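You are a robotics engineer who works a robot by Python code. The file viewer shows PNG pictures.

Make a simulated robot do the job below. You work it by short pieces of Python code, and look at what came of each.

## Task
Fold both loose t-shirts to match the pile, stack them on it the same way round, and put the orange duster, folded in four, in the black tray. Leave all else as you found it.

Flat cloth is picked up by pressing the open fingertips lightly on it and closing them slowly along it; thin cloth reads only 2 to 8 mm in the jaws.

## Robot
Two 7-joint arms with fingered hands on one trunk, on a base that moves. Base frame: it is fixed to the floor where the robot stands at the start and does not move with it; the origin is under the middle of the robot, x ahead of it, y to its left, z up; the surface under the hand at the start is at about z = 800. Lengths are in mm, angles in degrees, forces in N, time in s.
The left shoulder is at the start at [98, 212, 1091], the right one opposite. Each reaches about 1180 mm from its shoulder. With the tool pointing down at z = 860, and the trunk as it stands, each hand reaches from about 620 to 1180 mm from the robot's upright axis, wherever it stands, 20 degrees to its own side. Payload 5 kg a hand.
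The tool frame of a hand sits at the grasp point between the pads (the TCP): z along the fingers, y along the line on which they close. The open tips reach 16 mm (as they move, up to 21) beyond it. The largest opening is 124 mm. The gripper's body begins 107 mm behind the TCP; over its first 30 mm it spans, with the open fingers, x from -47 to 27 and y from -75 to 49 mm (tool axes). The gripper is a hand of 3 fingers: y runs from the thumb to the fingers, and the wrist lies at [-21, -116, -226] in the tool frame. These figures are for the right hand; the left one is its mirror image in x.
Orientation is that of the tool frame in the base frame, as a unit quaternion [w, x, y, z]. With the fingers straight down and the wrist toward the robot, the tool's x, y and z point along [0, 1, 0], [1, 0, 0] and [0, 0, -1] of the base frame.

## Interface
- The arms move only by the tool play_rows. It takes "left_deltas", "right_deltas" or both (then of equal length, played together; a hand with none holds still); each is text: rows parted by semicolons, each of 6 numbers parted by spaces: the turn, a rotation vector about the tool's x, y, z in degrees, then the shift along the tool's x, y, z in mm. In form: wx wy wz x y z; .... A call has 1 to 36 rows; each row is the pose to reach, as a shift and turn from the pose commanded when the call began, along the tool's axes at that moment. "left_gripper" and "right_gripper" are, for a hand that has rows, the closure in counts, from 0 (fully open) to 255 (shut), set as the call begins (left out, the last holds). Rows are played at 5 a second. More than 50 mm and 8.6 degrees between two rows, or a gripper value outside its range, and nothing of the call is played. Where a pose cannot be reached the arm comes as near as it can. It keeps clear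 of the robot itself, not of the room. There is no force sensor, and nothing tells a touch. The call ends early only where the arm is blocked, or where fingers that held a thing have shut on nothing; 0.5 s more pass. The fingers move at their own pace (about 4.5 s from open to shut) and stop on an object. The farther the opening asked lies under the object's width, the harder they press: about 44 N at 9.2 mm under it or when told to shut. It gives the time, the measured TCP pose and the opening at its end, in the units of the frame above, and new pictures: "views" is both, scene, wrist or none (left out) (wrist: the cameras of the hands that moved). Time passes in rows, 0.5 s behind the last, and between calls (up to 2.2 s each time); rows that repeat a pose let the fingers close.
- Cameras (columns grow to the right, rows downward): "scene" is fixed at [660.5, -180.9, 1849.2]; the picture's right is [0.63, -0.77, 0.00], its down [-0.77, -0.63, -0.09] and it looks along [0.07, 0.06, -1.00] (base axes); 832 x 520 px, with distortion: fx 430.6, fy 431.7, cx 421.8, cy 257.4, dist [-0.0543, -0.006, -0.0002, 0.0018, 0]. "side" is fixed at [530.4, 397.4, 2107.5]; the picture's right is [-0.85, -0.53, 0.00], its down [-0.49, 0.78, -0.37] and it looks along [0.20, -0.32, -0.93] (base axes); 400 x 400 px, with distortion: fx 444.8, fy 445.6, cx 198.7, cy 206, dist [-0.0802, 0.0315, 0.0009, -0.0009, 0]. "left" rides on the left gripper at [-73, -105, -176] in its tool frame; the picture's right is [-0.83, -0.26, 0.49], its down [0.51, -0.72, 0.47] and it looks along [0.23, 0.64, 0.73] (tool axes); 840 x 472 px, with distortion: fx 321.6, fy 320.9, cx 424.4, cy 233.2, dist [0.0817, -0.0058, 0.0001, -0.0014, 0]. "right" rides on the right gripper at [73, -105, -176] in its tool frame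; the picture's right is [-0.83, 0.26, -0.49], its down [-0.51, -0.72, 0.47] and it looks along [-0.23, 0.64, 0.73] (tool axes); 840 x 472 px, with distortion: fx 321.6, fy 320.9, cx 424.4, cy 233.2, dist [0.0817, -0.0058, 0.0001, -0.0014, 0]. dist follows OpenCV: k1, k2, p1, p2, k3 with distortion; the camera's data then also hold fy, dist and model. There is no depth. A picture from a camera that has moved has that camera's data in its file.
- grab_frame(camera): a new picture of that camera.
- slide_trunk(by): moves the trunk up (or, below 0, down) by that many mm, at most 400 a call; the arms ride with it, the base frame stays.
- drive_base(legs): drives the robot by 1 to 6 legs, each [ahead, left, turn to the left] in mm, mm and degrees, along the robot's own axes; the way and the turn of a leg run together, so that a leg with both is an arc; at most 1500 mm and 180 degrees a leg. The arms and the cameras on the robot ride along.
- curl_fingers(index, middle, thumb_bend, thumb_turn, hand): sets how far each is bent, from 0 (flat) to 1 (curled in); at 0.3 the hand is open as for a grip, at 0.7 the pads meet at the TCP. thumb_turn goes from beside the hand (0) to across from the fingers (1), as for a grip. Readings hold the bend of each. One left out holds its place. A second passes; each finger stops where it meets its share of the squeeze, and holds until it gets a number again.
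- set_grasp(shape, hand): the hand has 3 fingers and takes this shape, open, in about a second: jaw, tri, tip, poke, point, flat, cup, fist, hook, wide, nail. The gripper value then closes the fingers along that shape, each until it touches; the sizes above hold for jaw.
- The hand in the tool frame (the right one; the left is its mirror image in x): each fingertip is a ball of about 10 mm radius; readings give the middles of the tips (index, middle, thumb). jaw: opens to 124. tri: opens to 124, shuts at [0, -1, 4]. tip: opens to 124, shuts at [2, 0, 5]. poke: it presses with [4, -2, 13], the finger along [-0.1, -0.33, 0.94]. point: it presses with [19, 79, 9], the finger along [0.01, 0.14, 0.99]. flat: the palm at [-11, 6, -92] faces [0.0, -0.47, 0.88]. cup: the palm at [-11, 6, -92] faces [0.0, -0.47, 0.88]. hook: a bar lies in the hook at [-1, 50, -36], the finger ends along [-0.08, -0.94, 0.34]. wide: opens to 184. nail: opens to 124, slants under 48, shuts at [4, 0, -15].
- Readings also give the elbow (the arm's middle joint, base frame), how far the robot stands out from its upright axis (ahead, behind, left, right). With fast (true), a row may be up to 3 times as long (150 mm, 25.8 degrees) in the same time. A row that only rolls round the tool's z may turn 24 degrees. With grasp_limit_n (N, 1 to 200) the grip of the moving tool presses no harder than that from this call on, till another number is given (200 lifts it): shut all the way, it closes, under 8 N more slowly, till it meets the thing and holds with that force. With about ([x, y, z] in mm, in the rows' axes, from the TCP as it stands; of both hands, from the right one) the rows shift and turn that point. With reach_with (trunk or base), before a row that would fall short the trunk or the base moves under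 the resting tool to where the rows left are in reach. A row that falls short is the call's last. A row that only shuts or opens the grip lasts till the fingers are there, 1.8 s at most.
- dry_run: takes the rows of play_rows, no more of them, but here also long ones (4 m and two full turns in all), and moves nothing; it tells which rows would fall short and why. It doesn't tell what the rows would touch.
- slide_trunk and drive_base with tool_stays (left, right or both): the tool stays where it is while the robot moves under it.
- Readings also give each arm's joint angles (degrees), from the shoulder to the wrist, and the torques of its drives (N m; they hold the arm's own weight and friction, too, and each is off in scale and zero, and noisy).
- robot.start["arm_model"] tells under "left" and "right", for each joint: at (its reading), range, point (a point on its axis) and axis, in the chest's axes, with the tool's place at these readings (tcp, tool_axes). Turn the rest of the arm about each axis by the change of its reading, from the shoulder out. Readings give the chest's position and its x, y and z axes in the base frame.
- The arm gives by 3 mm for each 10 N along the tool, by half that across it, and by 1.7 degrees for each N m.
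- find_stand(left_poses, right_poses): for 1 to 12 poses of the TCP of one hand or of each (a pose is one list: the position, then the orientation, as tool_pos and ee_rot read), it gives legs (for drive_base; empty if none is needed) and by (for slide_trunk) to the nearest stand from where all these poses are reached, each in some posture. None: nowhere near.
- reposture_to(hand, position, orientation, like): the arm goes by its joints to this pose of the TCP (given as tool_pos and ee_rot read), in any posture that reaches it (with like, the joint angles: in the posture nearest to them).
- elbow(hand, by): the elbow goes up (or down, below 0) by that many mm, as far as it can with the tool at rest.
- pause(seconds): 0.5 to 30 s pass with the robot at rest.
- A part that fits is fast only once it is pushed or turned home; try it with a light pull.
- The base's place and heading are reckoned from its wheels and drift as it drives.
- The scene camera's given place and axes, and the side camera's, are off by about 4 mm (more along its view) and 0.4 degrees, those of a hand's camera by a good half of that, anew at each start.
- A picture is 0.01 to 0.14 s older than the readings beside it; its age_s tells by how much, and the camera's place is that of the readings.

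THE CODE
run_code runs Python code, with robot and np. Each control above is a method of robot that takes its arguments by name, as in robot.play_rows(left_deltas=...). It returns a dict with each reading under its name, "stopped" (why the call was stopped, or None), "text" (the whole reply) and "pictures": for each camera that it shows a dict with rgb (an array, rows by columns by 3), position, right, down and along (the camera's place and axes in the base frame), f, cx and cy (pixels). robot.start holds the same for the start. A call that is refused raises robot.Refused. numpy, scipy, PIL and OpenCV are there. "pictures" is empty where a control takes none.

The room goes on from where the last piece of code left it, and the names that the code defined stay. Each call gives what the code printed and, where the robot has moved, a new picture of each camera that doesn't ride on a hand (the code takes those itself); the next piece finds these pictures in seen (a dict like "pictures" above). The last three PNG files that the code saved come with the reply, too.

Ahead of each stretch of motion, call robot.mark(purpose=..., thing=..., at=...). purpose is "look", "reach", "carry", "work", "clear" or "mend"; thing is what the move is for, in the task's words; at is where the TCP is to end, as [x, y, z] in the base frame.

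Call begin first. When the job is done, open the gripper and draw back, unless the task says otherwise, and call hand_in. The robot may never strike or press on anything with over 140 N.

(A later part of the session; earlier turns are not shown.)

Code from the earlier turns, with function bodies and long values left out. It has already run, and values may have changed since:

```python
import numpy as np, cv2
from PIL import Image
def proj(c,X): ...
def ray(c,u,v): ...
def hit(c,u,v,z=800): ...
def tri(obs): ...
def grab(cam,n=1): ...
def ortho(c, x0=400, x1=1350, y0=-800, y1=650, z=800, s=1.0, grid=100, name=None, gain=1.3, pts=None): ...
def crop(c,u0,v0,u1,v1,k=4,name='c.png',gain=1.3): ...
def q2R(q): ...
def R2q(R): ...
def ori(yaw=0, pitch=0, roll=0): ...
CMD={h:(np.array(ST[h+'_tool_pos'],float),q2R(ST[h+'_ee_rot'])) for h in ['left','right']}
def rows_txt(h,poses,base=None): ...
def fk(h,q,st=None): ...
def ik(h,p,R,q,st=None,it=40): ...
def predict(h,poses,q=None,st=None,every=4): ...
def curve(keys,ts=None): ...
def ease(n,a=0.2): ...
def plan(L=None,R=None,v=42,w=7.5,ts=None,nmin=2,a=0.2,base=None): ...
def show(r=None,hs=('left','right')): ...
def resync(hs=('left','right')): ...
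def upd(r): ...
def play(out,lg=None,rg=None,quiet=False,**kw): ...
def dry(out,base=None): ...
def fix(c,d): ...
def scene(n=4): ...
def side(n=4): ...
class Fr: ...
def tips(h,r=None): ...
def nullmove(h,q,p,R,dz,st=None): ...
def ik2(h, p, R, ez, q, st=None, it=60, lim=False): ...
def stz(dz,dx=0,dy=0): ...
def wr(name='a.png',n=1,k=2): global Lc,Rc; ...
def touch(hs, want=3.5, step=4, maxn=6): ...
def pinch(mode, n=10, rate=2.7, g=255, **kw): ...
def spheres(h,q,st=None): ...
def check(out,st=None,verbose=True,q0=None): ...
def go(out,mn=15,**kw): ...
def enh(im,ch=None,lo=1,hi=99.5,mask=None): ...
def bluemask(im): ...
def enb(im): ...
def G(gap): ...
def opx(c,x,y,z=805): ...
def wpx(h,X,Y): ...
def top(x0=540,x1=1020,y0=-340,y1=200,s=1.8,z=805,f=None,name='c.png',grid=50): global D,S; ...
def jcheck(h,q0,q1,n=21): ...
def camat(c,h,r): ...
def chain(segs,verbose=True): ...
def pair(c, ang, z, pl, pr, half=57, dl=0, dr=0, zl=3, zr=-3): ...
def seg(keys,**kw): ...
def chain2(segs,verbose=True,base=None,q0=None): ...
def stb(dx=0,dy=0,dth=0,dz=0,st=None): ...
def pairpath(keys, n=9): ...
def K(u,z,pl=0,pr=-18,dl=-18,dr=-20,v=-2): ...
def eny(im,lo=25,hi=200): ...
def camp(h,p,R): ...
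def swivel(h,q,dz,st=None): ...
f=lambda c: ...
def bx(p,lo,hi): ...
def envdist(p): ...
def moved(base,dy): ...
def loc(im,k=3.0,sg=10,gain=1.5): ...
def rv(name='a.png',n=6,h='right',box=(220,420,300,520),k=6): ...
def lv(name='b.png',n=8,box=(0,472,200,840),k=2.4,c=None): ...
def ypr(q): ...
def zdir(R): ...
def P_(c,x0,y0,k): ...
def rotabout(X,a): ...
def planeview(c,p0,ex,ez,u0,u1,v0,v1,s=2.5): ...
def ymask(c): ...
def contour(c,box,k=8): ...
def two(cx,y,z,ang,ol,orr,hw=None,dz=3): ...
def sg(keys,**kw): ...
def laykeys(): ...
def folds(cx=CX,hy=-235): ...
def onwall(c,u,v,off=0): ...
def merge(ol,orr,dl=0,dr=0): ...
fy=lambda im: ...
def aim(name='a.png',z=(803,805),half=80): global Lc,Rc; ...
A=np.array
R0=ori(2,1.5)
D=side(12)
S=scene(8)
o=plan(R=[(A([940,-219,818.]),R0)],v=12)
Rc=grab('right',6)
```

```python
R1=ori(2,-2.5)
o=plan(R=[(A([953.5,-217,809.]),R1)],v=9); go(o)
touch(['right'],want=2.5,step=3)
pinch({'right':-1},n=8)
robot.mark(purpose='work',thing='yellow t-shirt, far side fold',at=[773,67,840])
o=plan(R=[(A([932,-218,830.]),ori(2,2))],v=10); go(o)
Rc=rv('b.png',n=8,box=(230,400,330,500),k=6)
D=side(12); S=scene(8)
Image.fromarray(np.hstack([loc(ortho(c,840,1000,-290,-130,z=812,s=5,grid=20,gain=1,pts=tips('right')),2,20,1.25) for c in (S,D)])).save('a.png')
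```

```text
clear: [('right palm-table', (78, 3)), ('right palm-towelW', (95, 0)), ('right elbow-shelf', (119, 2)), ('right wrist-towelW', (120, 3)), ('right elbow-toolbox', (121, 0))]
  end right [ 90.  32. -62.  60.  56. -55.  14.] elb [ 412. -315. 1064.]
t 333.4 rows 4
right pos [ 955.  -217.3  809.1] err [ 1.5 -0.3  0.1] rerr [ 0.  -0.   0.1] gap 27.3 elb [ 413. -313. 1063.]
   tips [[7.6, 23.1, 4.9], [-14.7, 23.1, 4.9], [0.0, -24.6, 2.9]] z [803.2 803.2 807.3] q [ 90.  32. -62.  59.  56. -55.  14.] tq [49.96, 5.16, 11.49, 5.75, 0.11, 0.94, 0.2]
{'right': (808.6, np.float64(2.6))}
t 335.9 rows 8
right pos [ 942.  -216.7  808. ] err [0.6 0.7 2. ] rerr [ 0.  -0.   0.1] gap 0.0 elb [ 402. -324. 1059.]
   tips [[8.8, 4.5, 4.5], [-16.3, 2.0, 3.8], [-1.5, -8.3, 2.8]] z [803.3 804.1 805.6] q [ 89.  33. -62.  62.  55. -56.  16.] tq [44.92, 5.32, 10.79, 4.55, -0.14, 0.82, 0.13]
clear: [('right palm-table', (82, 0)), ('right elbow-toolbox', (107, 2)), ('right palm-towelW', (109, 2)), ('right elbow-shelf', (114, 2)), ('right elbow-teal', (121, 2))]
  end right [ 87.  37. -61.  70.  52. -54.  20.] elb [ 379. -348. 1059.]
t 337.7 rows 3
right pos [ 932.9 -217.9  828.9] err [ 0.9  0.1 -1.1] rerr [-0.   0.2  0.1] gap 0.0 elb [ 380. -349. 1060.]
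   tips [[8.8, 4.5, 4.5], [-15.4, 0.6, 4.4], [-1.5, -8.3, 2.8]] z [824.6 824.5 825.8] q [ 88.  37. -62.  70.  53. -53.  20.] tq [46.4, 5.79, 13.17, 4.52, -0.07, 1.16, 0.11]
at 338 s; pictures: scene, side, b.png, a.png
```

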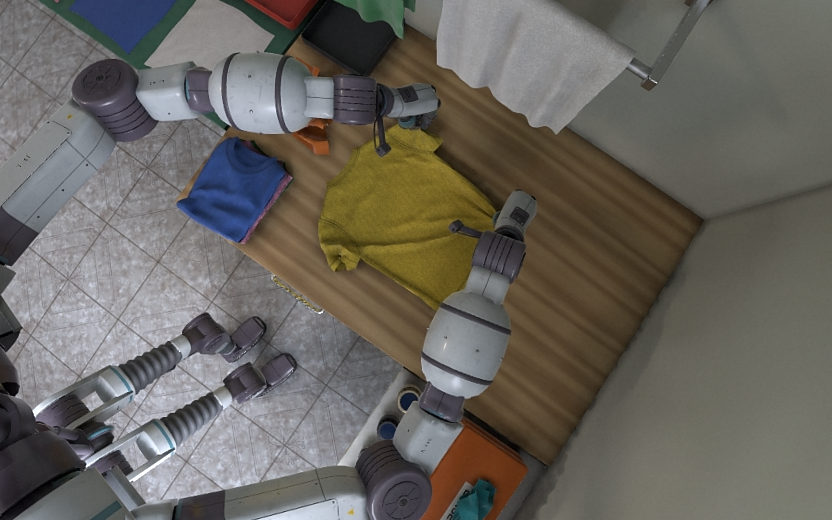

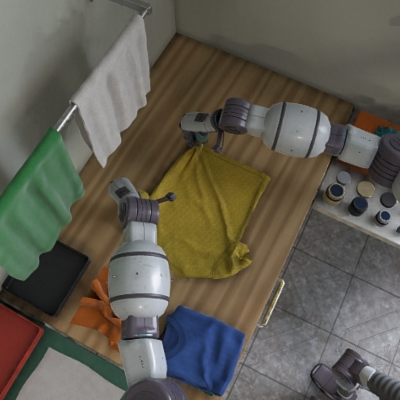

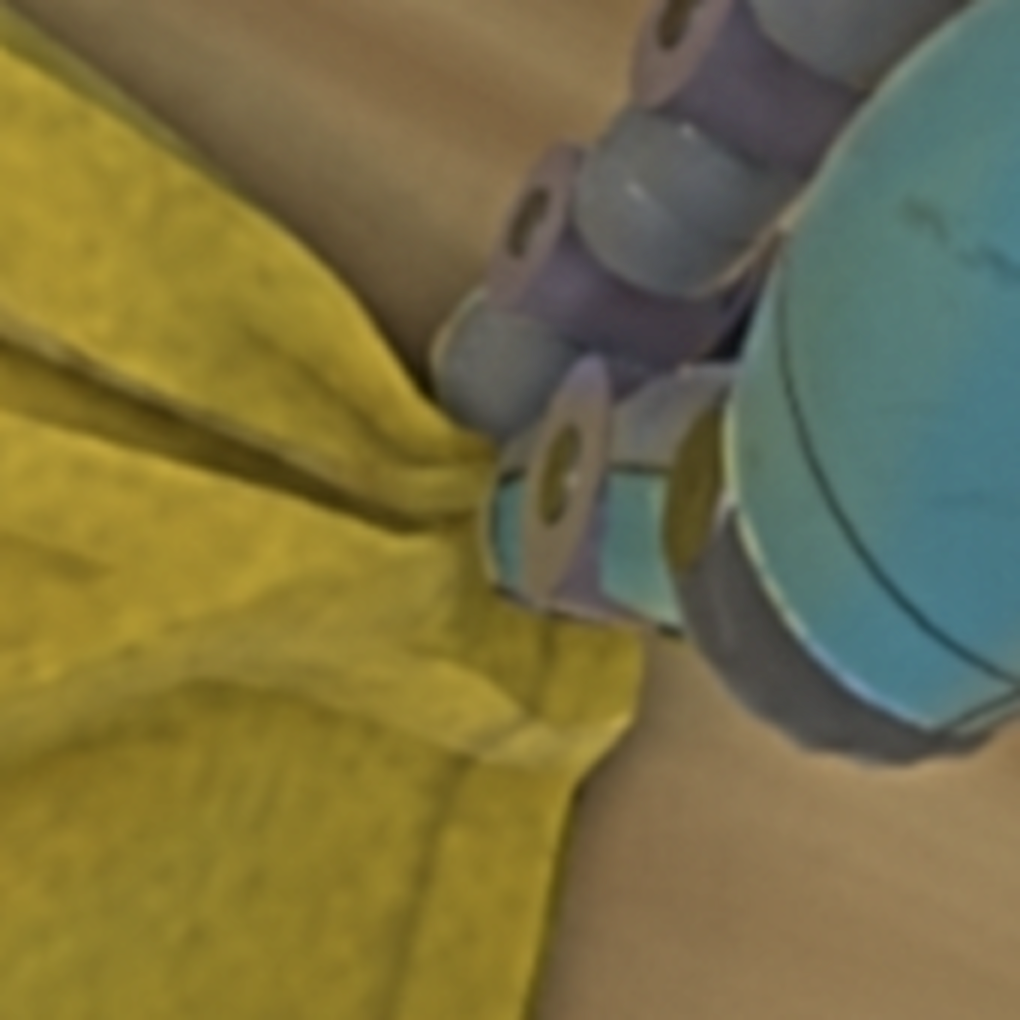

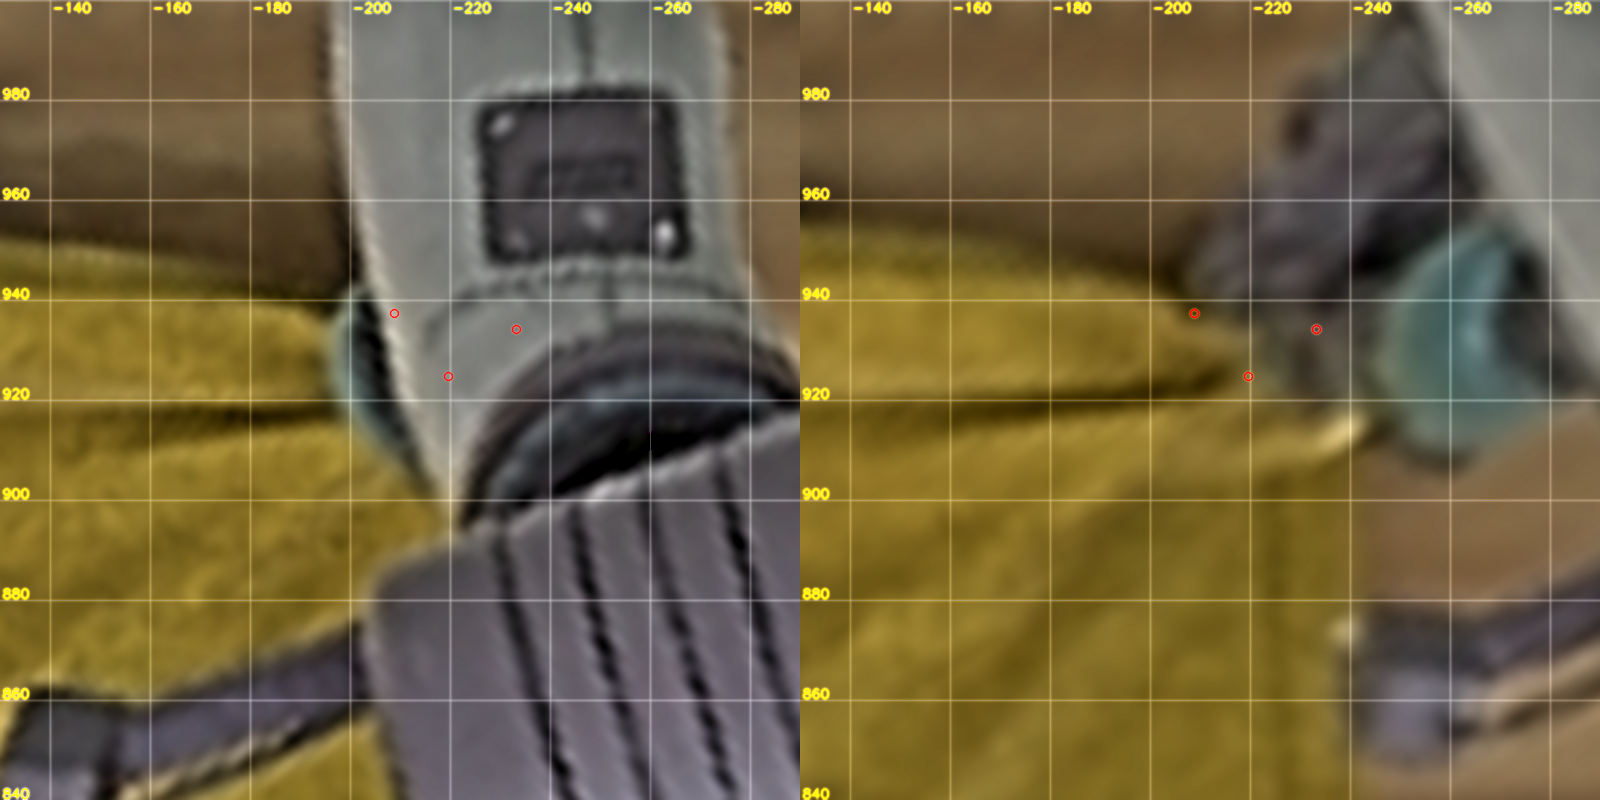

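```python
o=plan(L=[(A([935,76,902.]),ori(-10,6)),(A([878,73,917.]),ori(2,12)),(A([820,70,897.]),ori(12,18)),(A([782,68,848.]),ori(20,24))],
       R=[(A([922,-219,848.]),ori(3,6)),(A([897,-221,858.]),ori(4,12)),(A([873,-223,848.]),ori(5,18)),(A([861,-224,829.]),ori(5,24))],v=16,ts=[0,.25,.5,.75,1]); go(o)
top(540,1070,-330,220,s=1.6,z=808,f=fy,name='c.png')
wr('a.png',n=3)
```

```text
clear: [('left jlim6', (32, 19)), ('right elbow-teal', (43, 19)), ('left palm-towelW', (45, 0)), ('right elbow-toolbox', (48, 19)), ('left palm-towelG', (56, 1))]
  end left [  89.   21.  -86.  103.    4. -107.  100.] elb [ 555.  462. 1027.]
  end right [ 70.  50. -54.  92.  30. -33.  37.] elb [ 251. -415. 1017.]
t 342.2 rows 20
left pos [781.9  67.8 847.5] err [-0.1 -0.2 -0.5] rerr [-0.1 -0.2  0.3] gap 0.0 elb [ 553.  462. 1025.]
   tips [[-9.6, 6.7, 5.2], [15.9, 1.4, 4.4], [0.7, -10.2, 2.6]] z [845.5 844.  841. ] q [  88.   22.  -86.  103.    3. -107.  100.] tq [37.4, 2.82, 16.39, 9.46, -1.9, -0.21, 0.16]
right pos [ 861.4 -224.   827.8] err [ 0.4  0.  -1.2] rerr [-0.4  0.1 -0. ] gap 0.0 elb [ 251. -415. 1016.]
   tips [[9.2, 2.9, 5.3], [-15.3, 0.6, 5.5], [-2.3, -6.8, 2.4]] z [824.2 823.  822.8] q [ 70.  50. -54.  92.  30. -33.  38.] tq [35.26, 13.82, 14.34, 5.32, -0.2, 1.24, 0.17]
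at 342 s; pictures: scene, side, c.png, a.png
```

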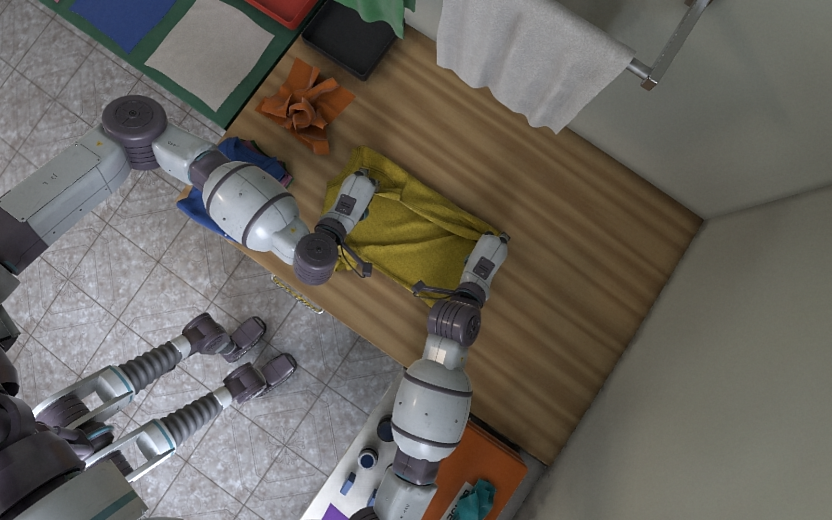

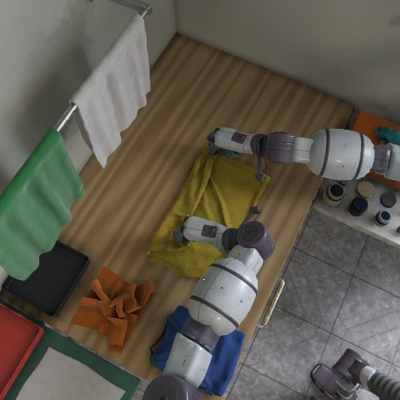

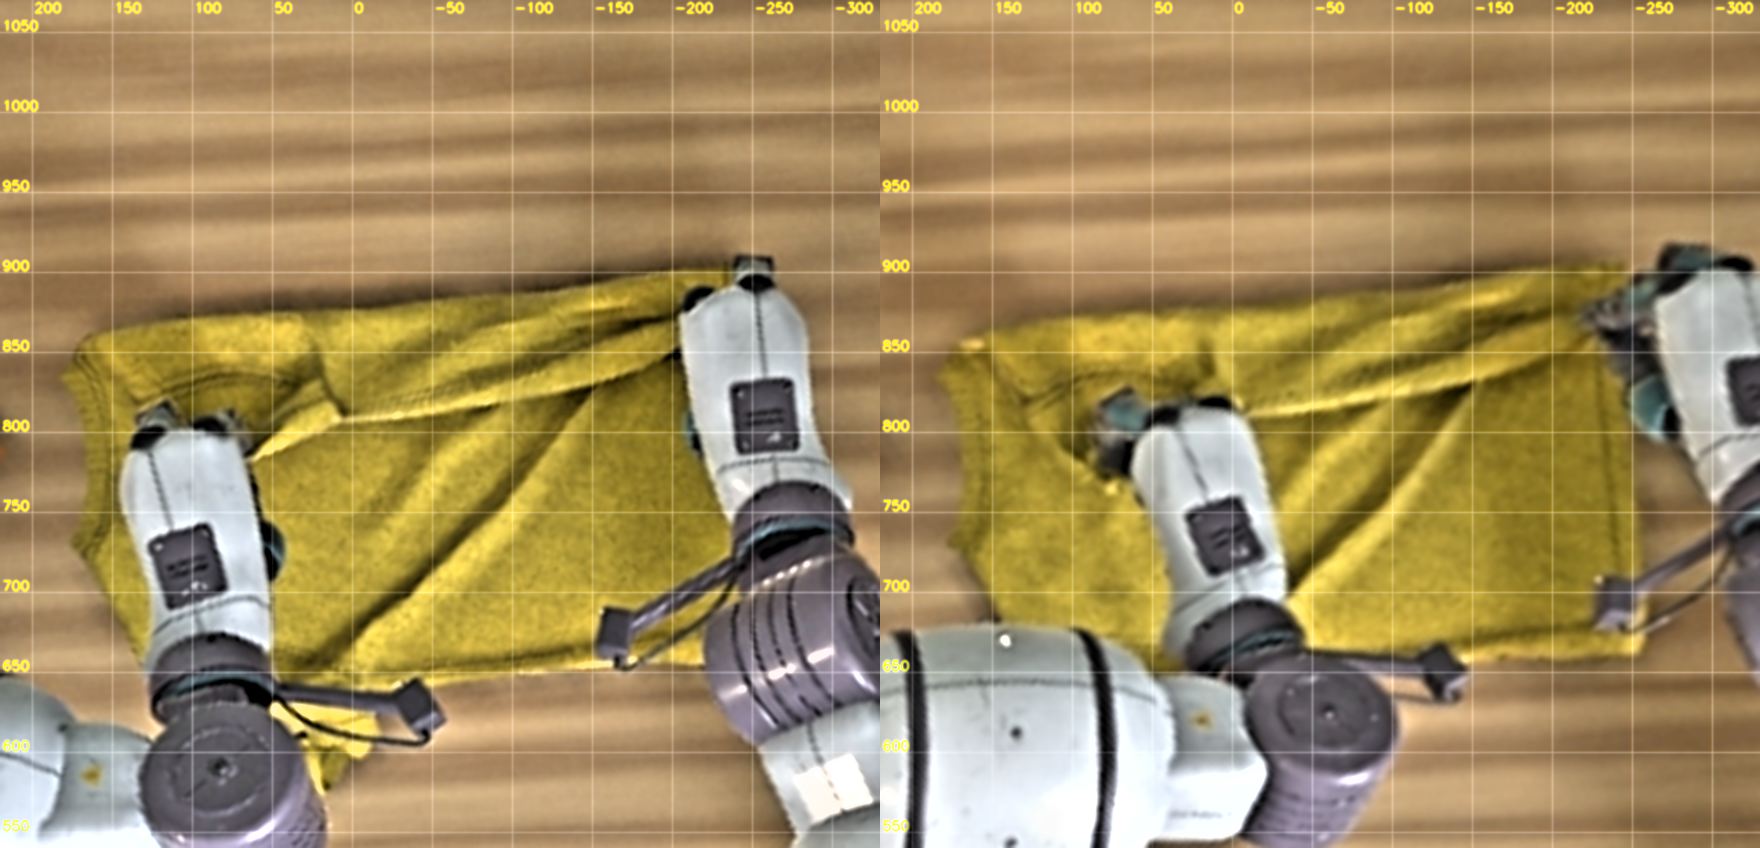

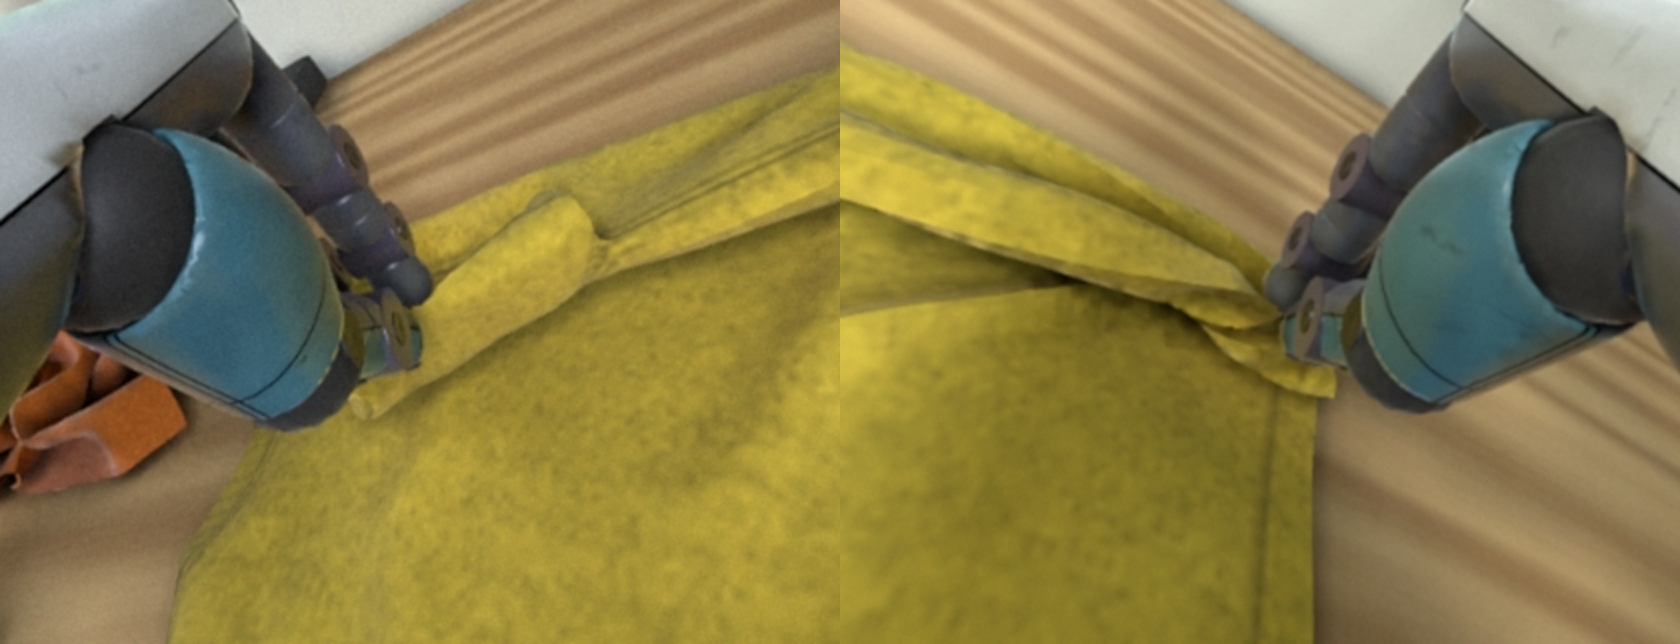

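```python
o=plan(L=[(A([790,68,834.]),ori(15,22))],R=[(A([851,-226,825.]),ori(5,22))],v=8); go(o,quiet=True)
(pl,RL),(pr,RR)=CMD['left'],CMD['right']
sL=[0,0,3,7,12,18,25,33,41,49,56,60]; sR=[0,0,2,5,9,13,18,23,28,33,37,40]
o={'left':[(pl+[-s,-0.15*s,-min(s,25)*0.2],ori(15-s/6,22-min(s,30)*0.5)) for s in sL],'right':[(pr+[-s,0,-min(s,20)*0.15],ori(5,22-min(s,25)*0.55)) for s in sR]}
go(o,lg=G(26),rg=G(24))
robot.mark(purpose='clear',thing='yellow t-shirt',at=[720,70,900])
(pl,RL),(pr,RR)=CMD['left'],CMD['right']
o=plan(L=[(pl+[-15,8,55],ori(-10,2))],R=[(pr+[-12,-10,55],ori(5,0))],v=22); go(o)
top(540,1000,-330,220,s=1.6,z=808,f=fy,name='c.png')
wr('a.png',n=3)
```

```text
clear: [('left jlim6', (41, 0)), ('right elbow-teal', (43, 2)), ('right elbow-toolbox', (50, 0)), ('right fore-shelf', (60, 0)), ('right fore-toolbox', (64, 0))]
  end left [  88.   23.  -86.  103.    5. -100.   98.] elb [ 550.  479. 1026.]
  end right [ 71.  51. -55.  93.  32. -35.  37.] elb [ 248. -420. 1022.]
clear: [('right elbow-teal', (43, 0)), ('right elbow-toolbox', (53, 0)), ('left jlim6', (59, 1)), ('right elbow-red', (62, 11)), ('right fore-shelf', (63, 1))]
  end left [ 87.  27. -81. 110.  19. -95.  90.] elb [ 542.  509. 1025.]
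  end right [ 77.  53. -59.  95.  46. -48.  30.] elb [ 258. -431. 1053.]
t 348.1 rows 12
left pos [730.3  59.  828.7] err [ 0.3  0.  -0.3] rerr [0.  0.  0.3] gap 26.9 elb [ 543.  509. 1027.]
   tips [[-8.3, 22.3, 4.8], [15.8, 21.6, 4.8], [-0.4, -24.2, 4.1]] z [826.6 826.6 821.7] q [ 87.  27. -81. 110.  19. -95.  90.] tq [35.52, 4.27, 16.27, 9.91, -1.77, 0.13, 0.19]
right pos [ 811.9 -226.   821.7] err [ 0.9  0.  -0.3] rerr [-0.1  0.2  0.1] gap 25.5 elb [ 258. -430. 1051.]
   tips [[8.5, 22.1, 4.8], [-16.4, 20.8, 5.0], [0.1, -22.8, 2.6]] z [820.2 819.7 815.8] q [ 76.  53. -59.  95.  46. -48.  30.] tq [36.54, 13.03, 14.76, 3.56, -0.09, 1.11, 0.07]
clear: [('right elbow-red', (61, 0)), ('right elbow-teal', (65, 0)), ('left jlim6', (89, 0)), ('right elbow-rrail', (89, 2)), ('right elbow-toolbox', (92, 0))]
  end left [ 91.  32. -78. 115.  32. -88.  76.] elb [ 548.  548. 1067.]
  end right [ 83.  53. -59.  95.  56. -60.  25.] elb [ 276. -435. 1084.]
t 349.1 rows 3
left pos [715.1  67.3 883.9] err [ 0.1  0.3 -0.1] rerr [-0.2 -0.1  0.2] gap 26.9 elb [ 548.  549. 1067.]
   tips [[-8.3, 22.3, 4.8], [15.8, 21.6, 4.8], [-0.4, -24.2, 4.1]] z [880.  879.9 878.9] q [ 92.  32. -78. 115.  31. -88.  76.] tq [35.35, 4.11, 17.09, 8.56, -1.61, 0.25, 0.22]
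right pos [ 799.  -235.9  876.6] err [ 0.   0.1 -0.4] rerr [-0.2 -0.1  0.1] gap 25.5 elb [ 276. -436. 1084.]
   tips [[8.5, 22.1, 4.8], [-16.4, 20.8, 5.0], [0.1, -22.8, 2.6]] z [871.9 871.7 873.9] q [ 83.  53. -60.  95.  56. -60.  26.] tq [37.67, 10.98, 15.3, 3.47, -0.19, 0.95, 0.19]
at 349 s; pictures: scene, side, c.png, a.png
```

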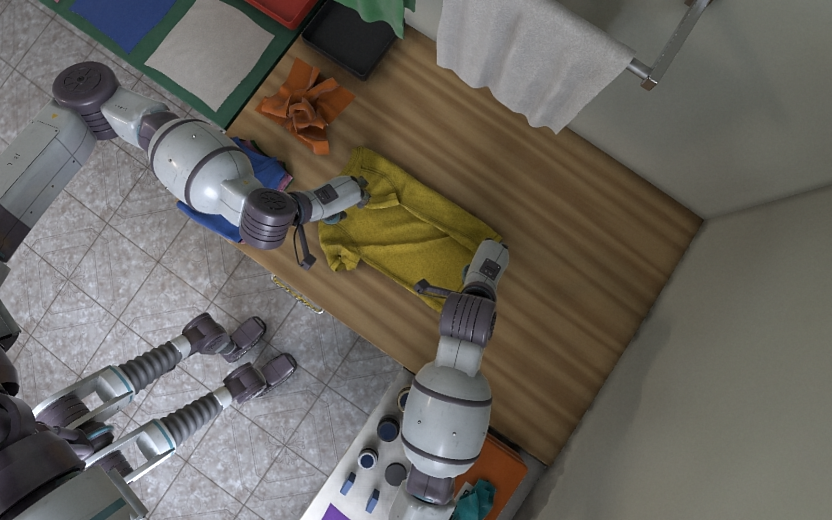

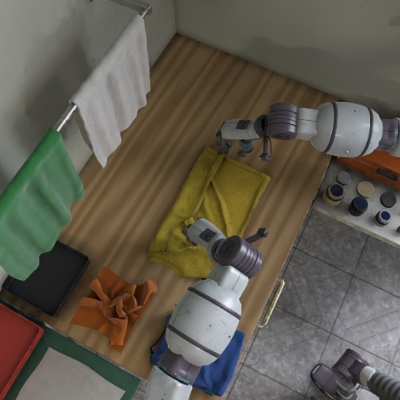

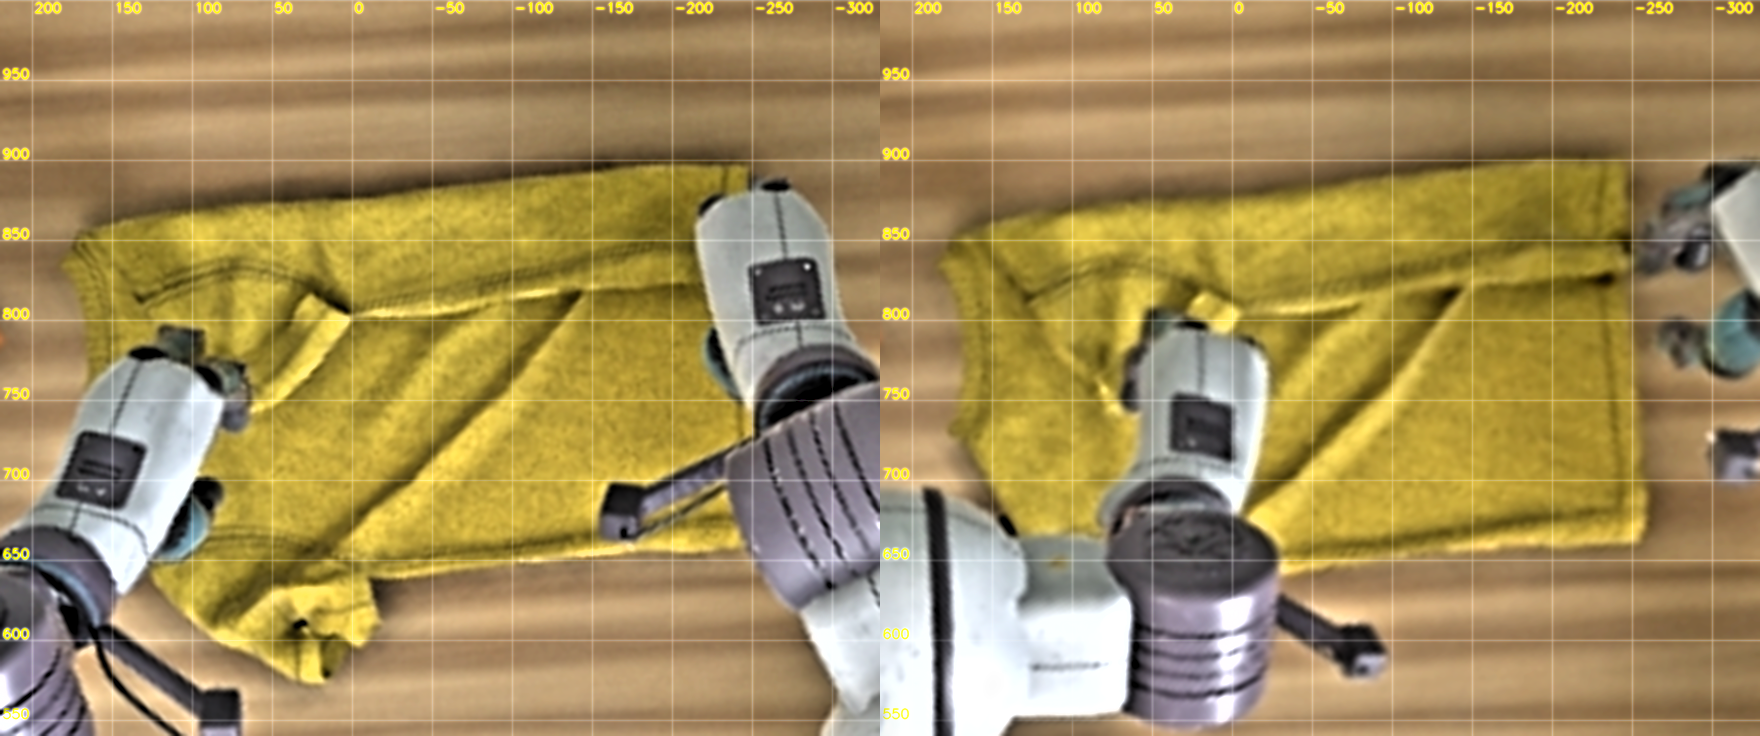

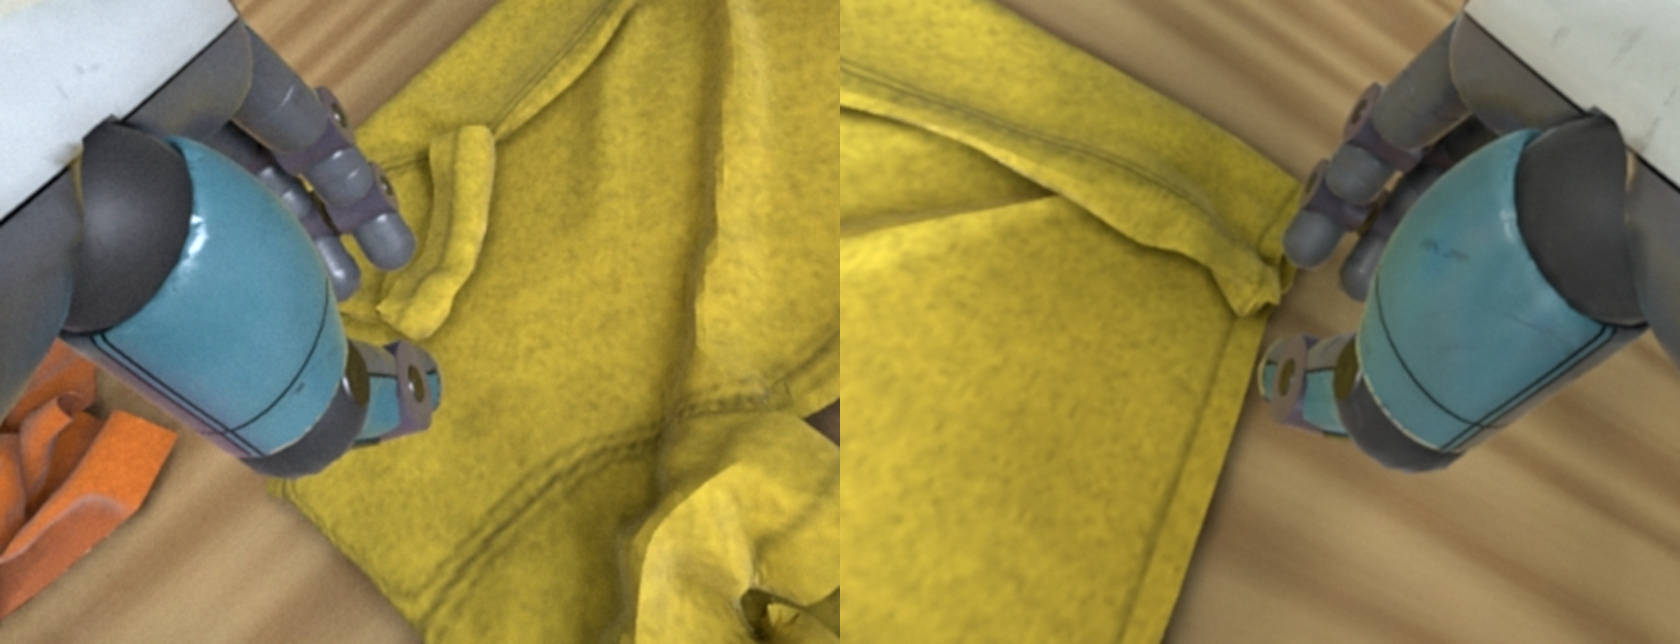

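```python
skim=dict(L=[(A([790,80,860.]),ori(-32,1.5)),(A([803,70,829.]),ori(-36,1.5))]),dict(L=[(A([770,30,828.]),ori(-36,1.5)),(A([742,-5,828.]),ori(-36,1.5)),(A([715,-15,870.]),ori(-30,1.5))])
def nearsegs(yw=10): return [dict(L=[(A([610,25,880.]),ori(5,0)),(A([595,22,825.]),ori(10,0))],R=[(A([720,-232,870.]),ori(yw,0)),(A([674,-228,811.]),ori(yw,2))]),
  dict(L=[(A([560,22,860.]),ori(10,0))],R=[(A([690,-230,830.]),ori(yw,0))]),
  dict(L=[(A([690,40,930.]),ori(0,-10)),(A([830,50,845.]),ori(-5,-22))],R=[(A([722,-228,855.]),ori(0,-10)),(A([762,-226,828.]),ori(-5,-22))])]
for mv in ((0,0,0,0),(-70,30,5,0),(-100,0,9,0)):
    print('=====',mv); chain2(list(skim)+[mv]+nearsegs())
```

```text
===== (0, 0, 0, 0)
clear: [('left palm-table', (97, 4)), ('left fore-pile', (113, 4)), ('left jlim4', (124, 0)), ('left palm-pile', (135, 4)), ('left wrist-pile', (137, 4))]
  end left [ 93.  35. -80.  99.  44. -58.  43.] elb [ 545.  566. 1076.]
clear: [('left palm-table', (96, 2)), ('left fore-pile', (105, 2)), ('Lpalm-Rcam', (111, 4)), ('left elbow-pile', (124, 3)), ('Lcam-Rcam', (131, 4))]
  end left [ 93.  27. -80. 108.  36. -74.  60.] elb [ 563.  503. 1066.]
clear: [('right elbow-red', (64, 0)), ('right elbow-teal', (84, 0)), ('right elbow-rrail', (88, 0)), ('Lpalm-Rcam', (112, 0)), ('right elbow-toolbox', (114, 0))]
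  end left [ 93.  27. -80. 108.  36. -74.  60.] elb [ 563.  503. 1066.]
  end right [ 83.  53. -60.  95.  56. -60.  25.] elb [ 276. -436. 1084.]
clear: [('right elbow-red', (-13, 8)), ('left jlim6', (17, 6)), ('right elbow-rrail', (54, 5)), ('left elbow-pile', (55, 8)), ('Lcam-Rcam', (69, 8))]
  end left [  85.   21.  -84.  118.   25. -110.  103.] elb [ 542.  459. 1002.]
  end right [ 71.  66. -61. 111.  50. -49.  31.] elb [ 169. -478. 1092.]
clear: [('right elbow-red', (-11, 0)), ('left jlim6', (0, 1)), ('right elbow-rrail', (59, 0)), ('left elbow-pile', (63, 0)), ('right elbow-teal', (82, 0))]
  end left [  90.   20.  -86.  123.   30. -115.  109.] elb [ 559.  447. 1030.]
  end right [ 75.  64. -60. 109.  54. -53.  28.] elb [ 188. -474. 1094.]
clear: [('right elbow-red', (-7, 0)), ('left jlim6', (2, 0)), ('left elbow-pile', (59, 7)), ('right elbow-rrail', (60, 0)), ('right elbow-teal', (82, 3))]
  end left [ 85.  16. -56.  78.  42. -95.  50.] elb [ 551.  422. 1009.]
  end right [ 86.  47. -63.  86.  62. -79.  31.] elb [ 323. -403. 1076.]
===== (-70, 30, 5, 0)
clear: [('left palm-table', (97, 4)), ('left fore-pile', (113, 4)), ('left jlim4', (124, 0)), ('left palm-pile', (135, 4)), ('left wrist-pile', (137, 4))]
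  end left [ 93.  35. -80.  99.  44. -58.  43.] elb [ 545.  566. 1076.]
clear: [('left palm-table', (96, 2)), ('left fore-pile', (105, 2)), ('Lpalm-Rcam', (111, 4)), ('left elbow-pile', (124, 3)), ('Lcam-Rcam', (131, 4))]
  end left [ 93.  27. -80. 108.  36. -74.  60.] elb [ 563.  503. 1066.]
clear: [('right elbow-red', (95, 0)), ('Lpalm-Rcam', (112, 0)), ('right elbow-teal', (117, 0)), ('right elbow-rrail', (118, 0)), ('right elbow-toolbox', (127, 0))]
  end left [ 96.  16. -80.  91.  40. -68.  52.] elb [ 490.  488. 1075.]
  end right [ 85.  54. -58.  84.  61. -57.  18.] elb [ 259. -386. 1095.]
clear: [('right elbow-red', (28, 8)), ('left jlim6', (46, 7)), ('left elbow-pile', (67, 8)), ('Lcam-Rcam', (69, 8)), ('right elbow-rrail', (73, 6))]
  end left [  88.   13.  -83.  105.   25. -103.   96.] elb [ 465.  464. 1012.]
  end right [ 72.  67. -59. 101.  57. -46.  24.] elb [ 152. -438. 1103.]
clear: [('left jlim6', (25, 1)), ('right elbow-red', (30, 0)), ('left elbow-pile', (71, 0)), ('right elbow-rrail', (77, 0)), ('Lcam-Rcam', (84, 0))]
  end left [  89.   12.  -83.  110.   27. -109.   98.] elb [ 471.  461. 1024.]
  end right [ 75.  65. -59.  99.  60. -50.  21.] elb [ 170. -432. 1103.]
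clear: [('left jlim6', (29, 0)), ('right elbow-red', (34, 0)), ('right elbow-rrail', (79, 0)), ('left elbow-pile', (83, 0)), ('Lcam-Rcam', (91, 7))]
  end left [ 97.   4. -69.  54.  51. -83.  45.] elb [ 498.  389. 1088.]
  end right [ 88.  47. -62.  74.  64. -77.  24.] elb [ 307. -349. 1088.]
===== (-100, 0, 9, 0)
clear: [('left palm-table', (97, 4)), ('left fore-pile', (113, 4)), ('left jlim4', (124, 0)), ('left palm-pile', (135, 4)), ('left wrist-pile', (137, 4))]
  end left [ 93.  35. -80.  99.  44. -58.  43.] elb [ 545.  566. 1076.]
clear: [('left palm-table', (96, 2)), ('left fore-pile', (105, 2)), ('Lpalm-Rcam', (111, 4)), ('left elbow-pile', (124, 3)), ('Lcam-Rcam', (131, 4))]
  end left [ 93.  27. -80. 108.  36. -74.  60.] elb [ 563.  503. 1066.]
clear: [('right elbow-red', (85, 0)), ('right elbow-rrail', (105, 0)), ('right elbow-teal', (111, 0)), ('Lpalm-Rcam', (112, 0)), ('right elbow-toolbox', (128, 0))]
  end left [ 96.  13. -80.  86.  43. -65.  47.] elb [ 446.  472. 1080.]
  end right [ 85.  55. -58.  82.  60. -57.  20.] elb [ 263. -400. 1098.]
clear: [('right elbow-red', (10, 8)), ('right elbow-rrail', (58, 6)), ('left jlim6', (62, 7)), ('Lcam-Rcam', (69, 8)), ('right palm-table', (78, 8))]
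  end left [ 89.  12. -83. 102.  26. -99.  92.] elb [ 421.  461. 1019.]
  end right [ 72.  68. -59. 101.  55. -46.  28.] elb [ 161. -457. 1107.]
clear: [('right elbow-red', (13, 0)), ('left jlim6', (41, 1)), ('right elbow-rrail', (62, 0)), ('Lcam-Rcam', (84, 0)), ('left elbow-pile', (88, 0))]
  end left [  90.   12.  -82.  108.   28. -105.   94.] elb [ 426.  462. 1029.]
  end right [ 75.  66. -59.  98.  59. -50.  24.] elb [ 178. -450. 1107.]
clear: [('right elbow-red', (17, 0)), ('left jlim6', (46, 0)), ('right elbow-rrail', (64, 0)), ('left jlim2', (82, 9)), ('Lcam-Rcam', (91, 7))]
  end left [100.  -3. -70.  43.  54. -78.  38.] elb [ 459.  344. 1110.]
  end right [ 88.  48. -61.  72.  64. -77.  25.] elb [ 309. -360. 1090.]
at 349 s; pictures: none, as the robot has not moved
```

```python
robot.mark(purpose='work',thing='sleeve of the yellow t-shirt',at=[742,-5,828])
go(plan(**skim[0],v=24),quiet=True)
go(plan(L=[(A([772,32,828.]),ori(-36,1.5)),(A([742,-5,828.]),ori(-36,1.5)),(A([715,-20,850.]),ori(-30,1.5)),(A([690,-25,895.]),ori(-15,0))],v=15),quiet=True)
robot.mark(purpose='reach',thing='near sleeve and hem corner of the yellow t-shirt',at=[600,22,830])
r=robot.drive_base(legs=[[-80,42,0]]); upd(r); resync(['left','right']); print(r['stopped'],r['robot x, y, heading']); show()
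top(540,1000,-330,220,s=1.6,z=808,f=fy,name='c.png')
Lc=lv('a.png',n=4,box=(100,472,300,700),k=3)
```

```text
clear: [('left palm-table', (97, 5)), ('left fore-pile', (113, 5)), ('left jlim4', (122, 0)), ('left palm-pile', (135, 5)), ('left wrist-pile', (137, 5))]
  end left [ 93.  35. -80.  99.  44. -58.  43.] elb [ 545.  566. 1076.]
clear: [('Lpalm-Rcam', (90, 18)), ('left palm-table', (96, 8)), ('left jlim6', (99, 18)), ('left fore-pile', (104, 8)), ('Lcam-Rcam', (108, 18))]
  end left [ 92.  22. -78. 110.  33. -90.  74.] elb [ 569.  464. 1059.]
None [-39.2, 239.5, -8.7]
left pos [617.6  27.1 894.2] err [0. 0. 0.] rerr [0. 0. 0.] gap 26.9 elb [ 496.  517. 1058.]
   tips [[-8.3, 22.3, 4.8], [15.8, 21.6, 4.8], [-0.4, -24.2, 4.1]] z [889.4 889.5 890.1] q [ 92.  22. -78. 110.  33. -90.  74.] tq [37.89, 2.55, 17.79, 8.61, -1.42, 0.34, 0.11]
right pos [ 726.5 -183.1  875.7] err [0. 0. 0.] rerr [0. 0. 0.] gap 25.5 elb [ 202. -382. 1085.]
   tips [[8.5, 22.1, 4.8], [-16.4, 20.8, 5.0], [0.1, -22.8, 2.6]] z [871.  870.8 873. ] q [ 83.  53. -60.  95.  56. -60.  26.] tq [38.11, 10.95, 15.23, 3.38, 0.01, 1.03, 0.06]
at 357 s; pictures: scene, side, c.png, a.png
```

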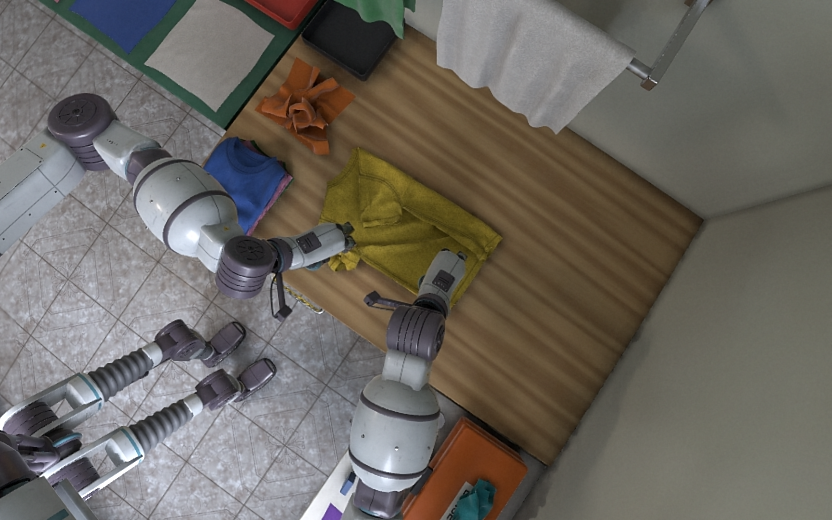

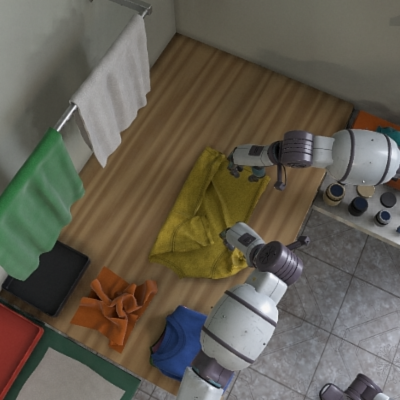

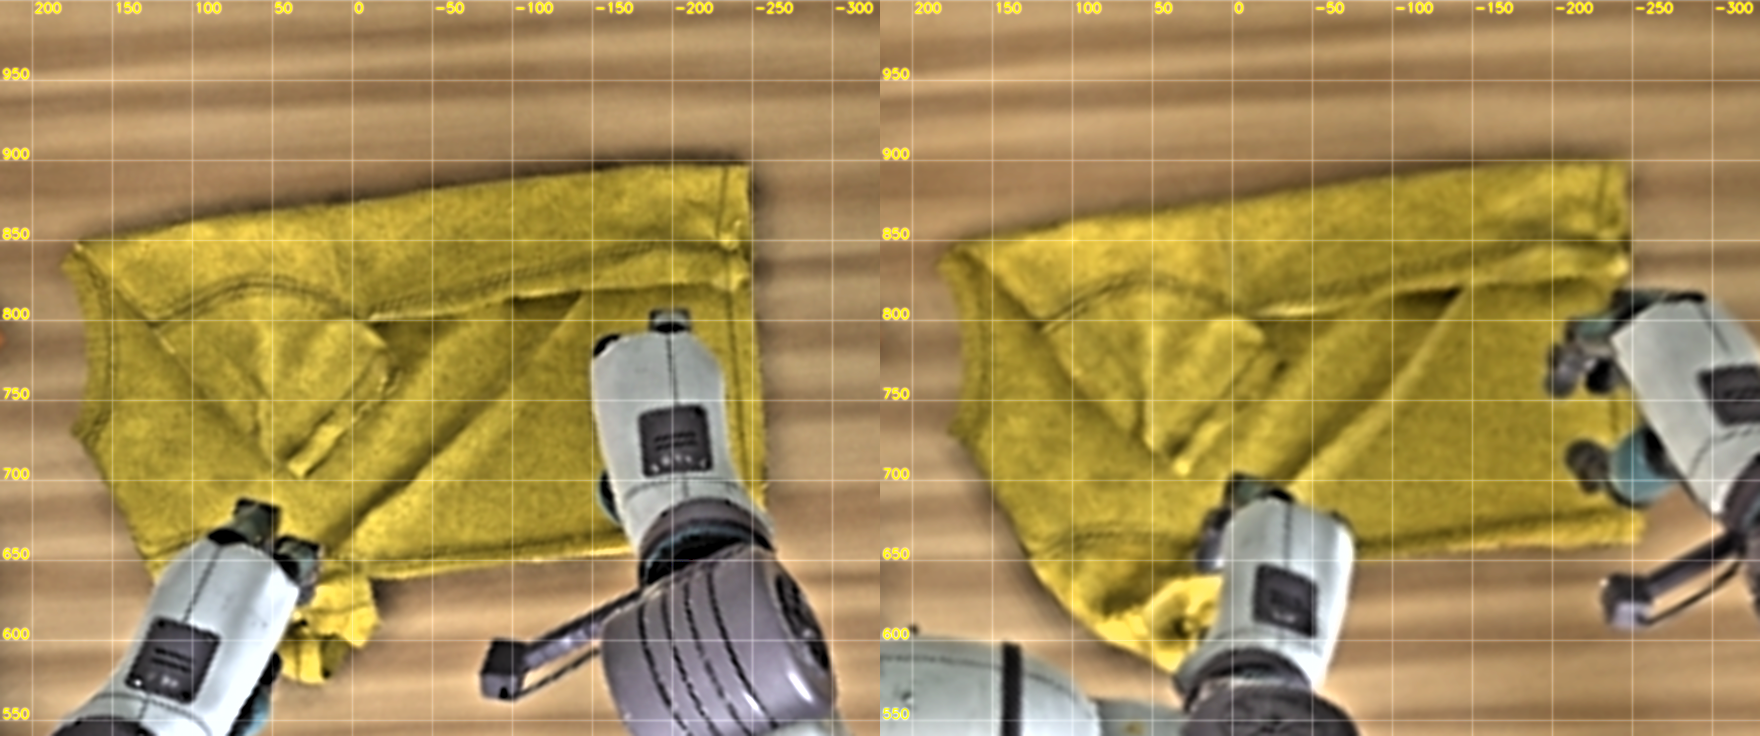

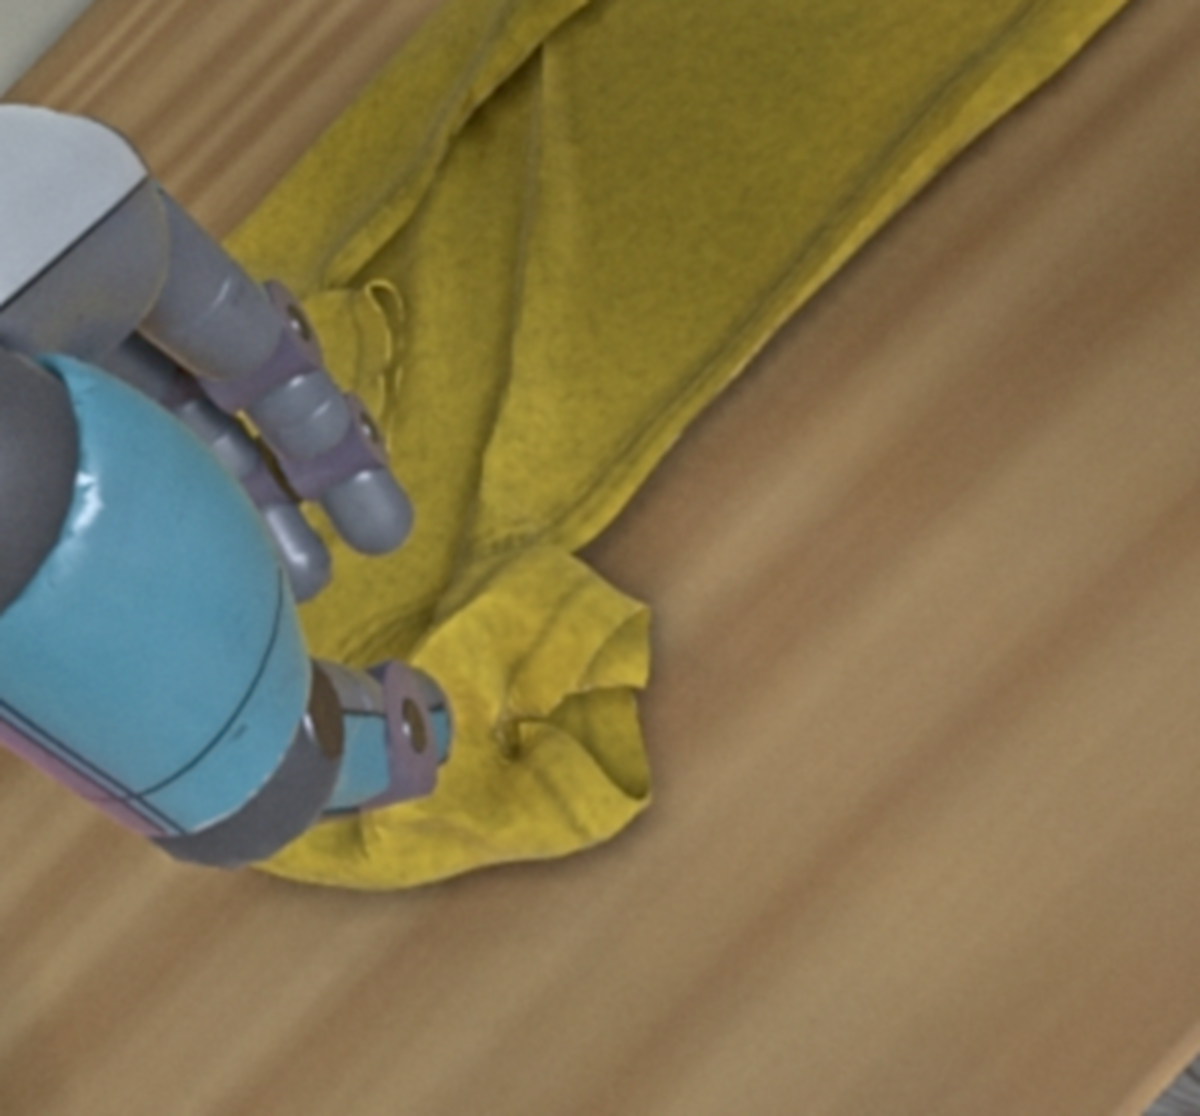

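```python
robot.mark(purpose='mend',thing='far side fold of the yellow t-shirt',at=[864,130,823])
Ry=ori(-78,1.5)
o=plan(L=[(A([740,80,885.]),ori(-50,1)),(A([820,114,850.]),Ry),(A([826,116,823.]),Ry)],R=[(A([700,-225,875.]),ori(8,0)),(A([676,-236,860.]),ori(10,0))],v=28); go(o,rg=G(27))
o=plan(L=[(A([862,130,823.]),Ry)],v=8); go(o)
top(640,940,-80,220,s=2.6,z=808,f=fy,name='c.png')
Lc=lv('a.png',n=4,box=(150,472,300,700),k=3)
```

```text
clear: [('right elbow-red', (50, 14)), ('left palm-table', (91, 14)), ('right elbow-rrail', (93, 14)), ('Lpalm-Rcam', (95, 0)), ('left jlim6', (107, 0))]
  end left [ 94.  25. -74.  66.  91. -55. -38.] elb [ 500.  542. 1079.]
  end right [ 80.  61. -59.  97.  63. -54.  16.] elb [ 145. -414. 1100.]
t 360.3 rows 15
left pos [825.3 116.5 824.4] err [-0.7  0.5  1.4] rerr [ 0.1 -0.  -0.1] gap 26.9 elb [ 499.  542. 1078.]
   tips [[-8.3, 22.3, 4.8], [15.8, 21.6, 4.8], [-0.4, -24.2, 4.1]] z [820.1 820.1 819.7] q [ 94.  25. -73.  66.  91. -55. -38.] tq [45.45, 4.92, 16.15, 8.57, 0.54, 0.86, 0.14]
right pos [ 674.9 -235.4  861. ] err [-1.1  0.6  1. ] rerr [-0.2 -0.3 -0.1] gap 27.6 elb [ 143. -413. 1098.]
   tips [[8.7, 23.3, 5.4], [-16.4, 24.0, 4.8], [0.4, -23.5, 2.8]] z [855.6 856.4 858.1] q [ 79.  61. -58.  98.  63. -54.  16.] tq [33.02, 14.39, 15.39, 2.5, 0.17, 0.98, 0.11]
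clear: [('left wrist-towelG', (86, 5)), ('left palm-table', (91, 5)), ('left fore-pile', (110, 0)), ('left cam-pile', (110, 0)), ('left palm-towelG', (113, 5))]
  end left [ 95.  22. -72.  57.  94. -57. -45.] elb [ 505.  519. 1082.]
t 362.0 rows 6
left pos [861.3 130.3 823.7] err [-0.7  0.3  0.7] rerr [ 0.1 -0.1  0.1] gap 26.9 elb [ 505.  519. 1081.]
   tips [[-8.3, 22.3, 4.8], [15.8, 21.6, 4.8], [-0.4, -24.2, 4.1]] z [819.5 819.4 819. ] q [ 95.  22. -71.  57.  94. -58. -45.] tq [48.14, 4.85, 15.01, 9.11, 0.67, 0.56, 0.13]
at 362 s; pictures: scene, side, c.png, a.png
```

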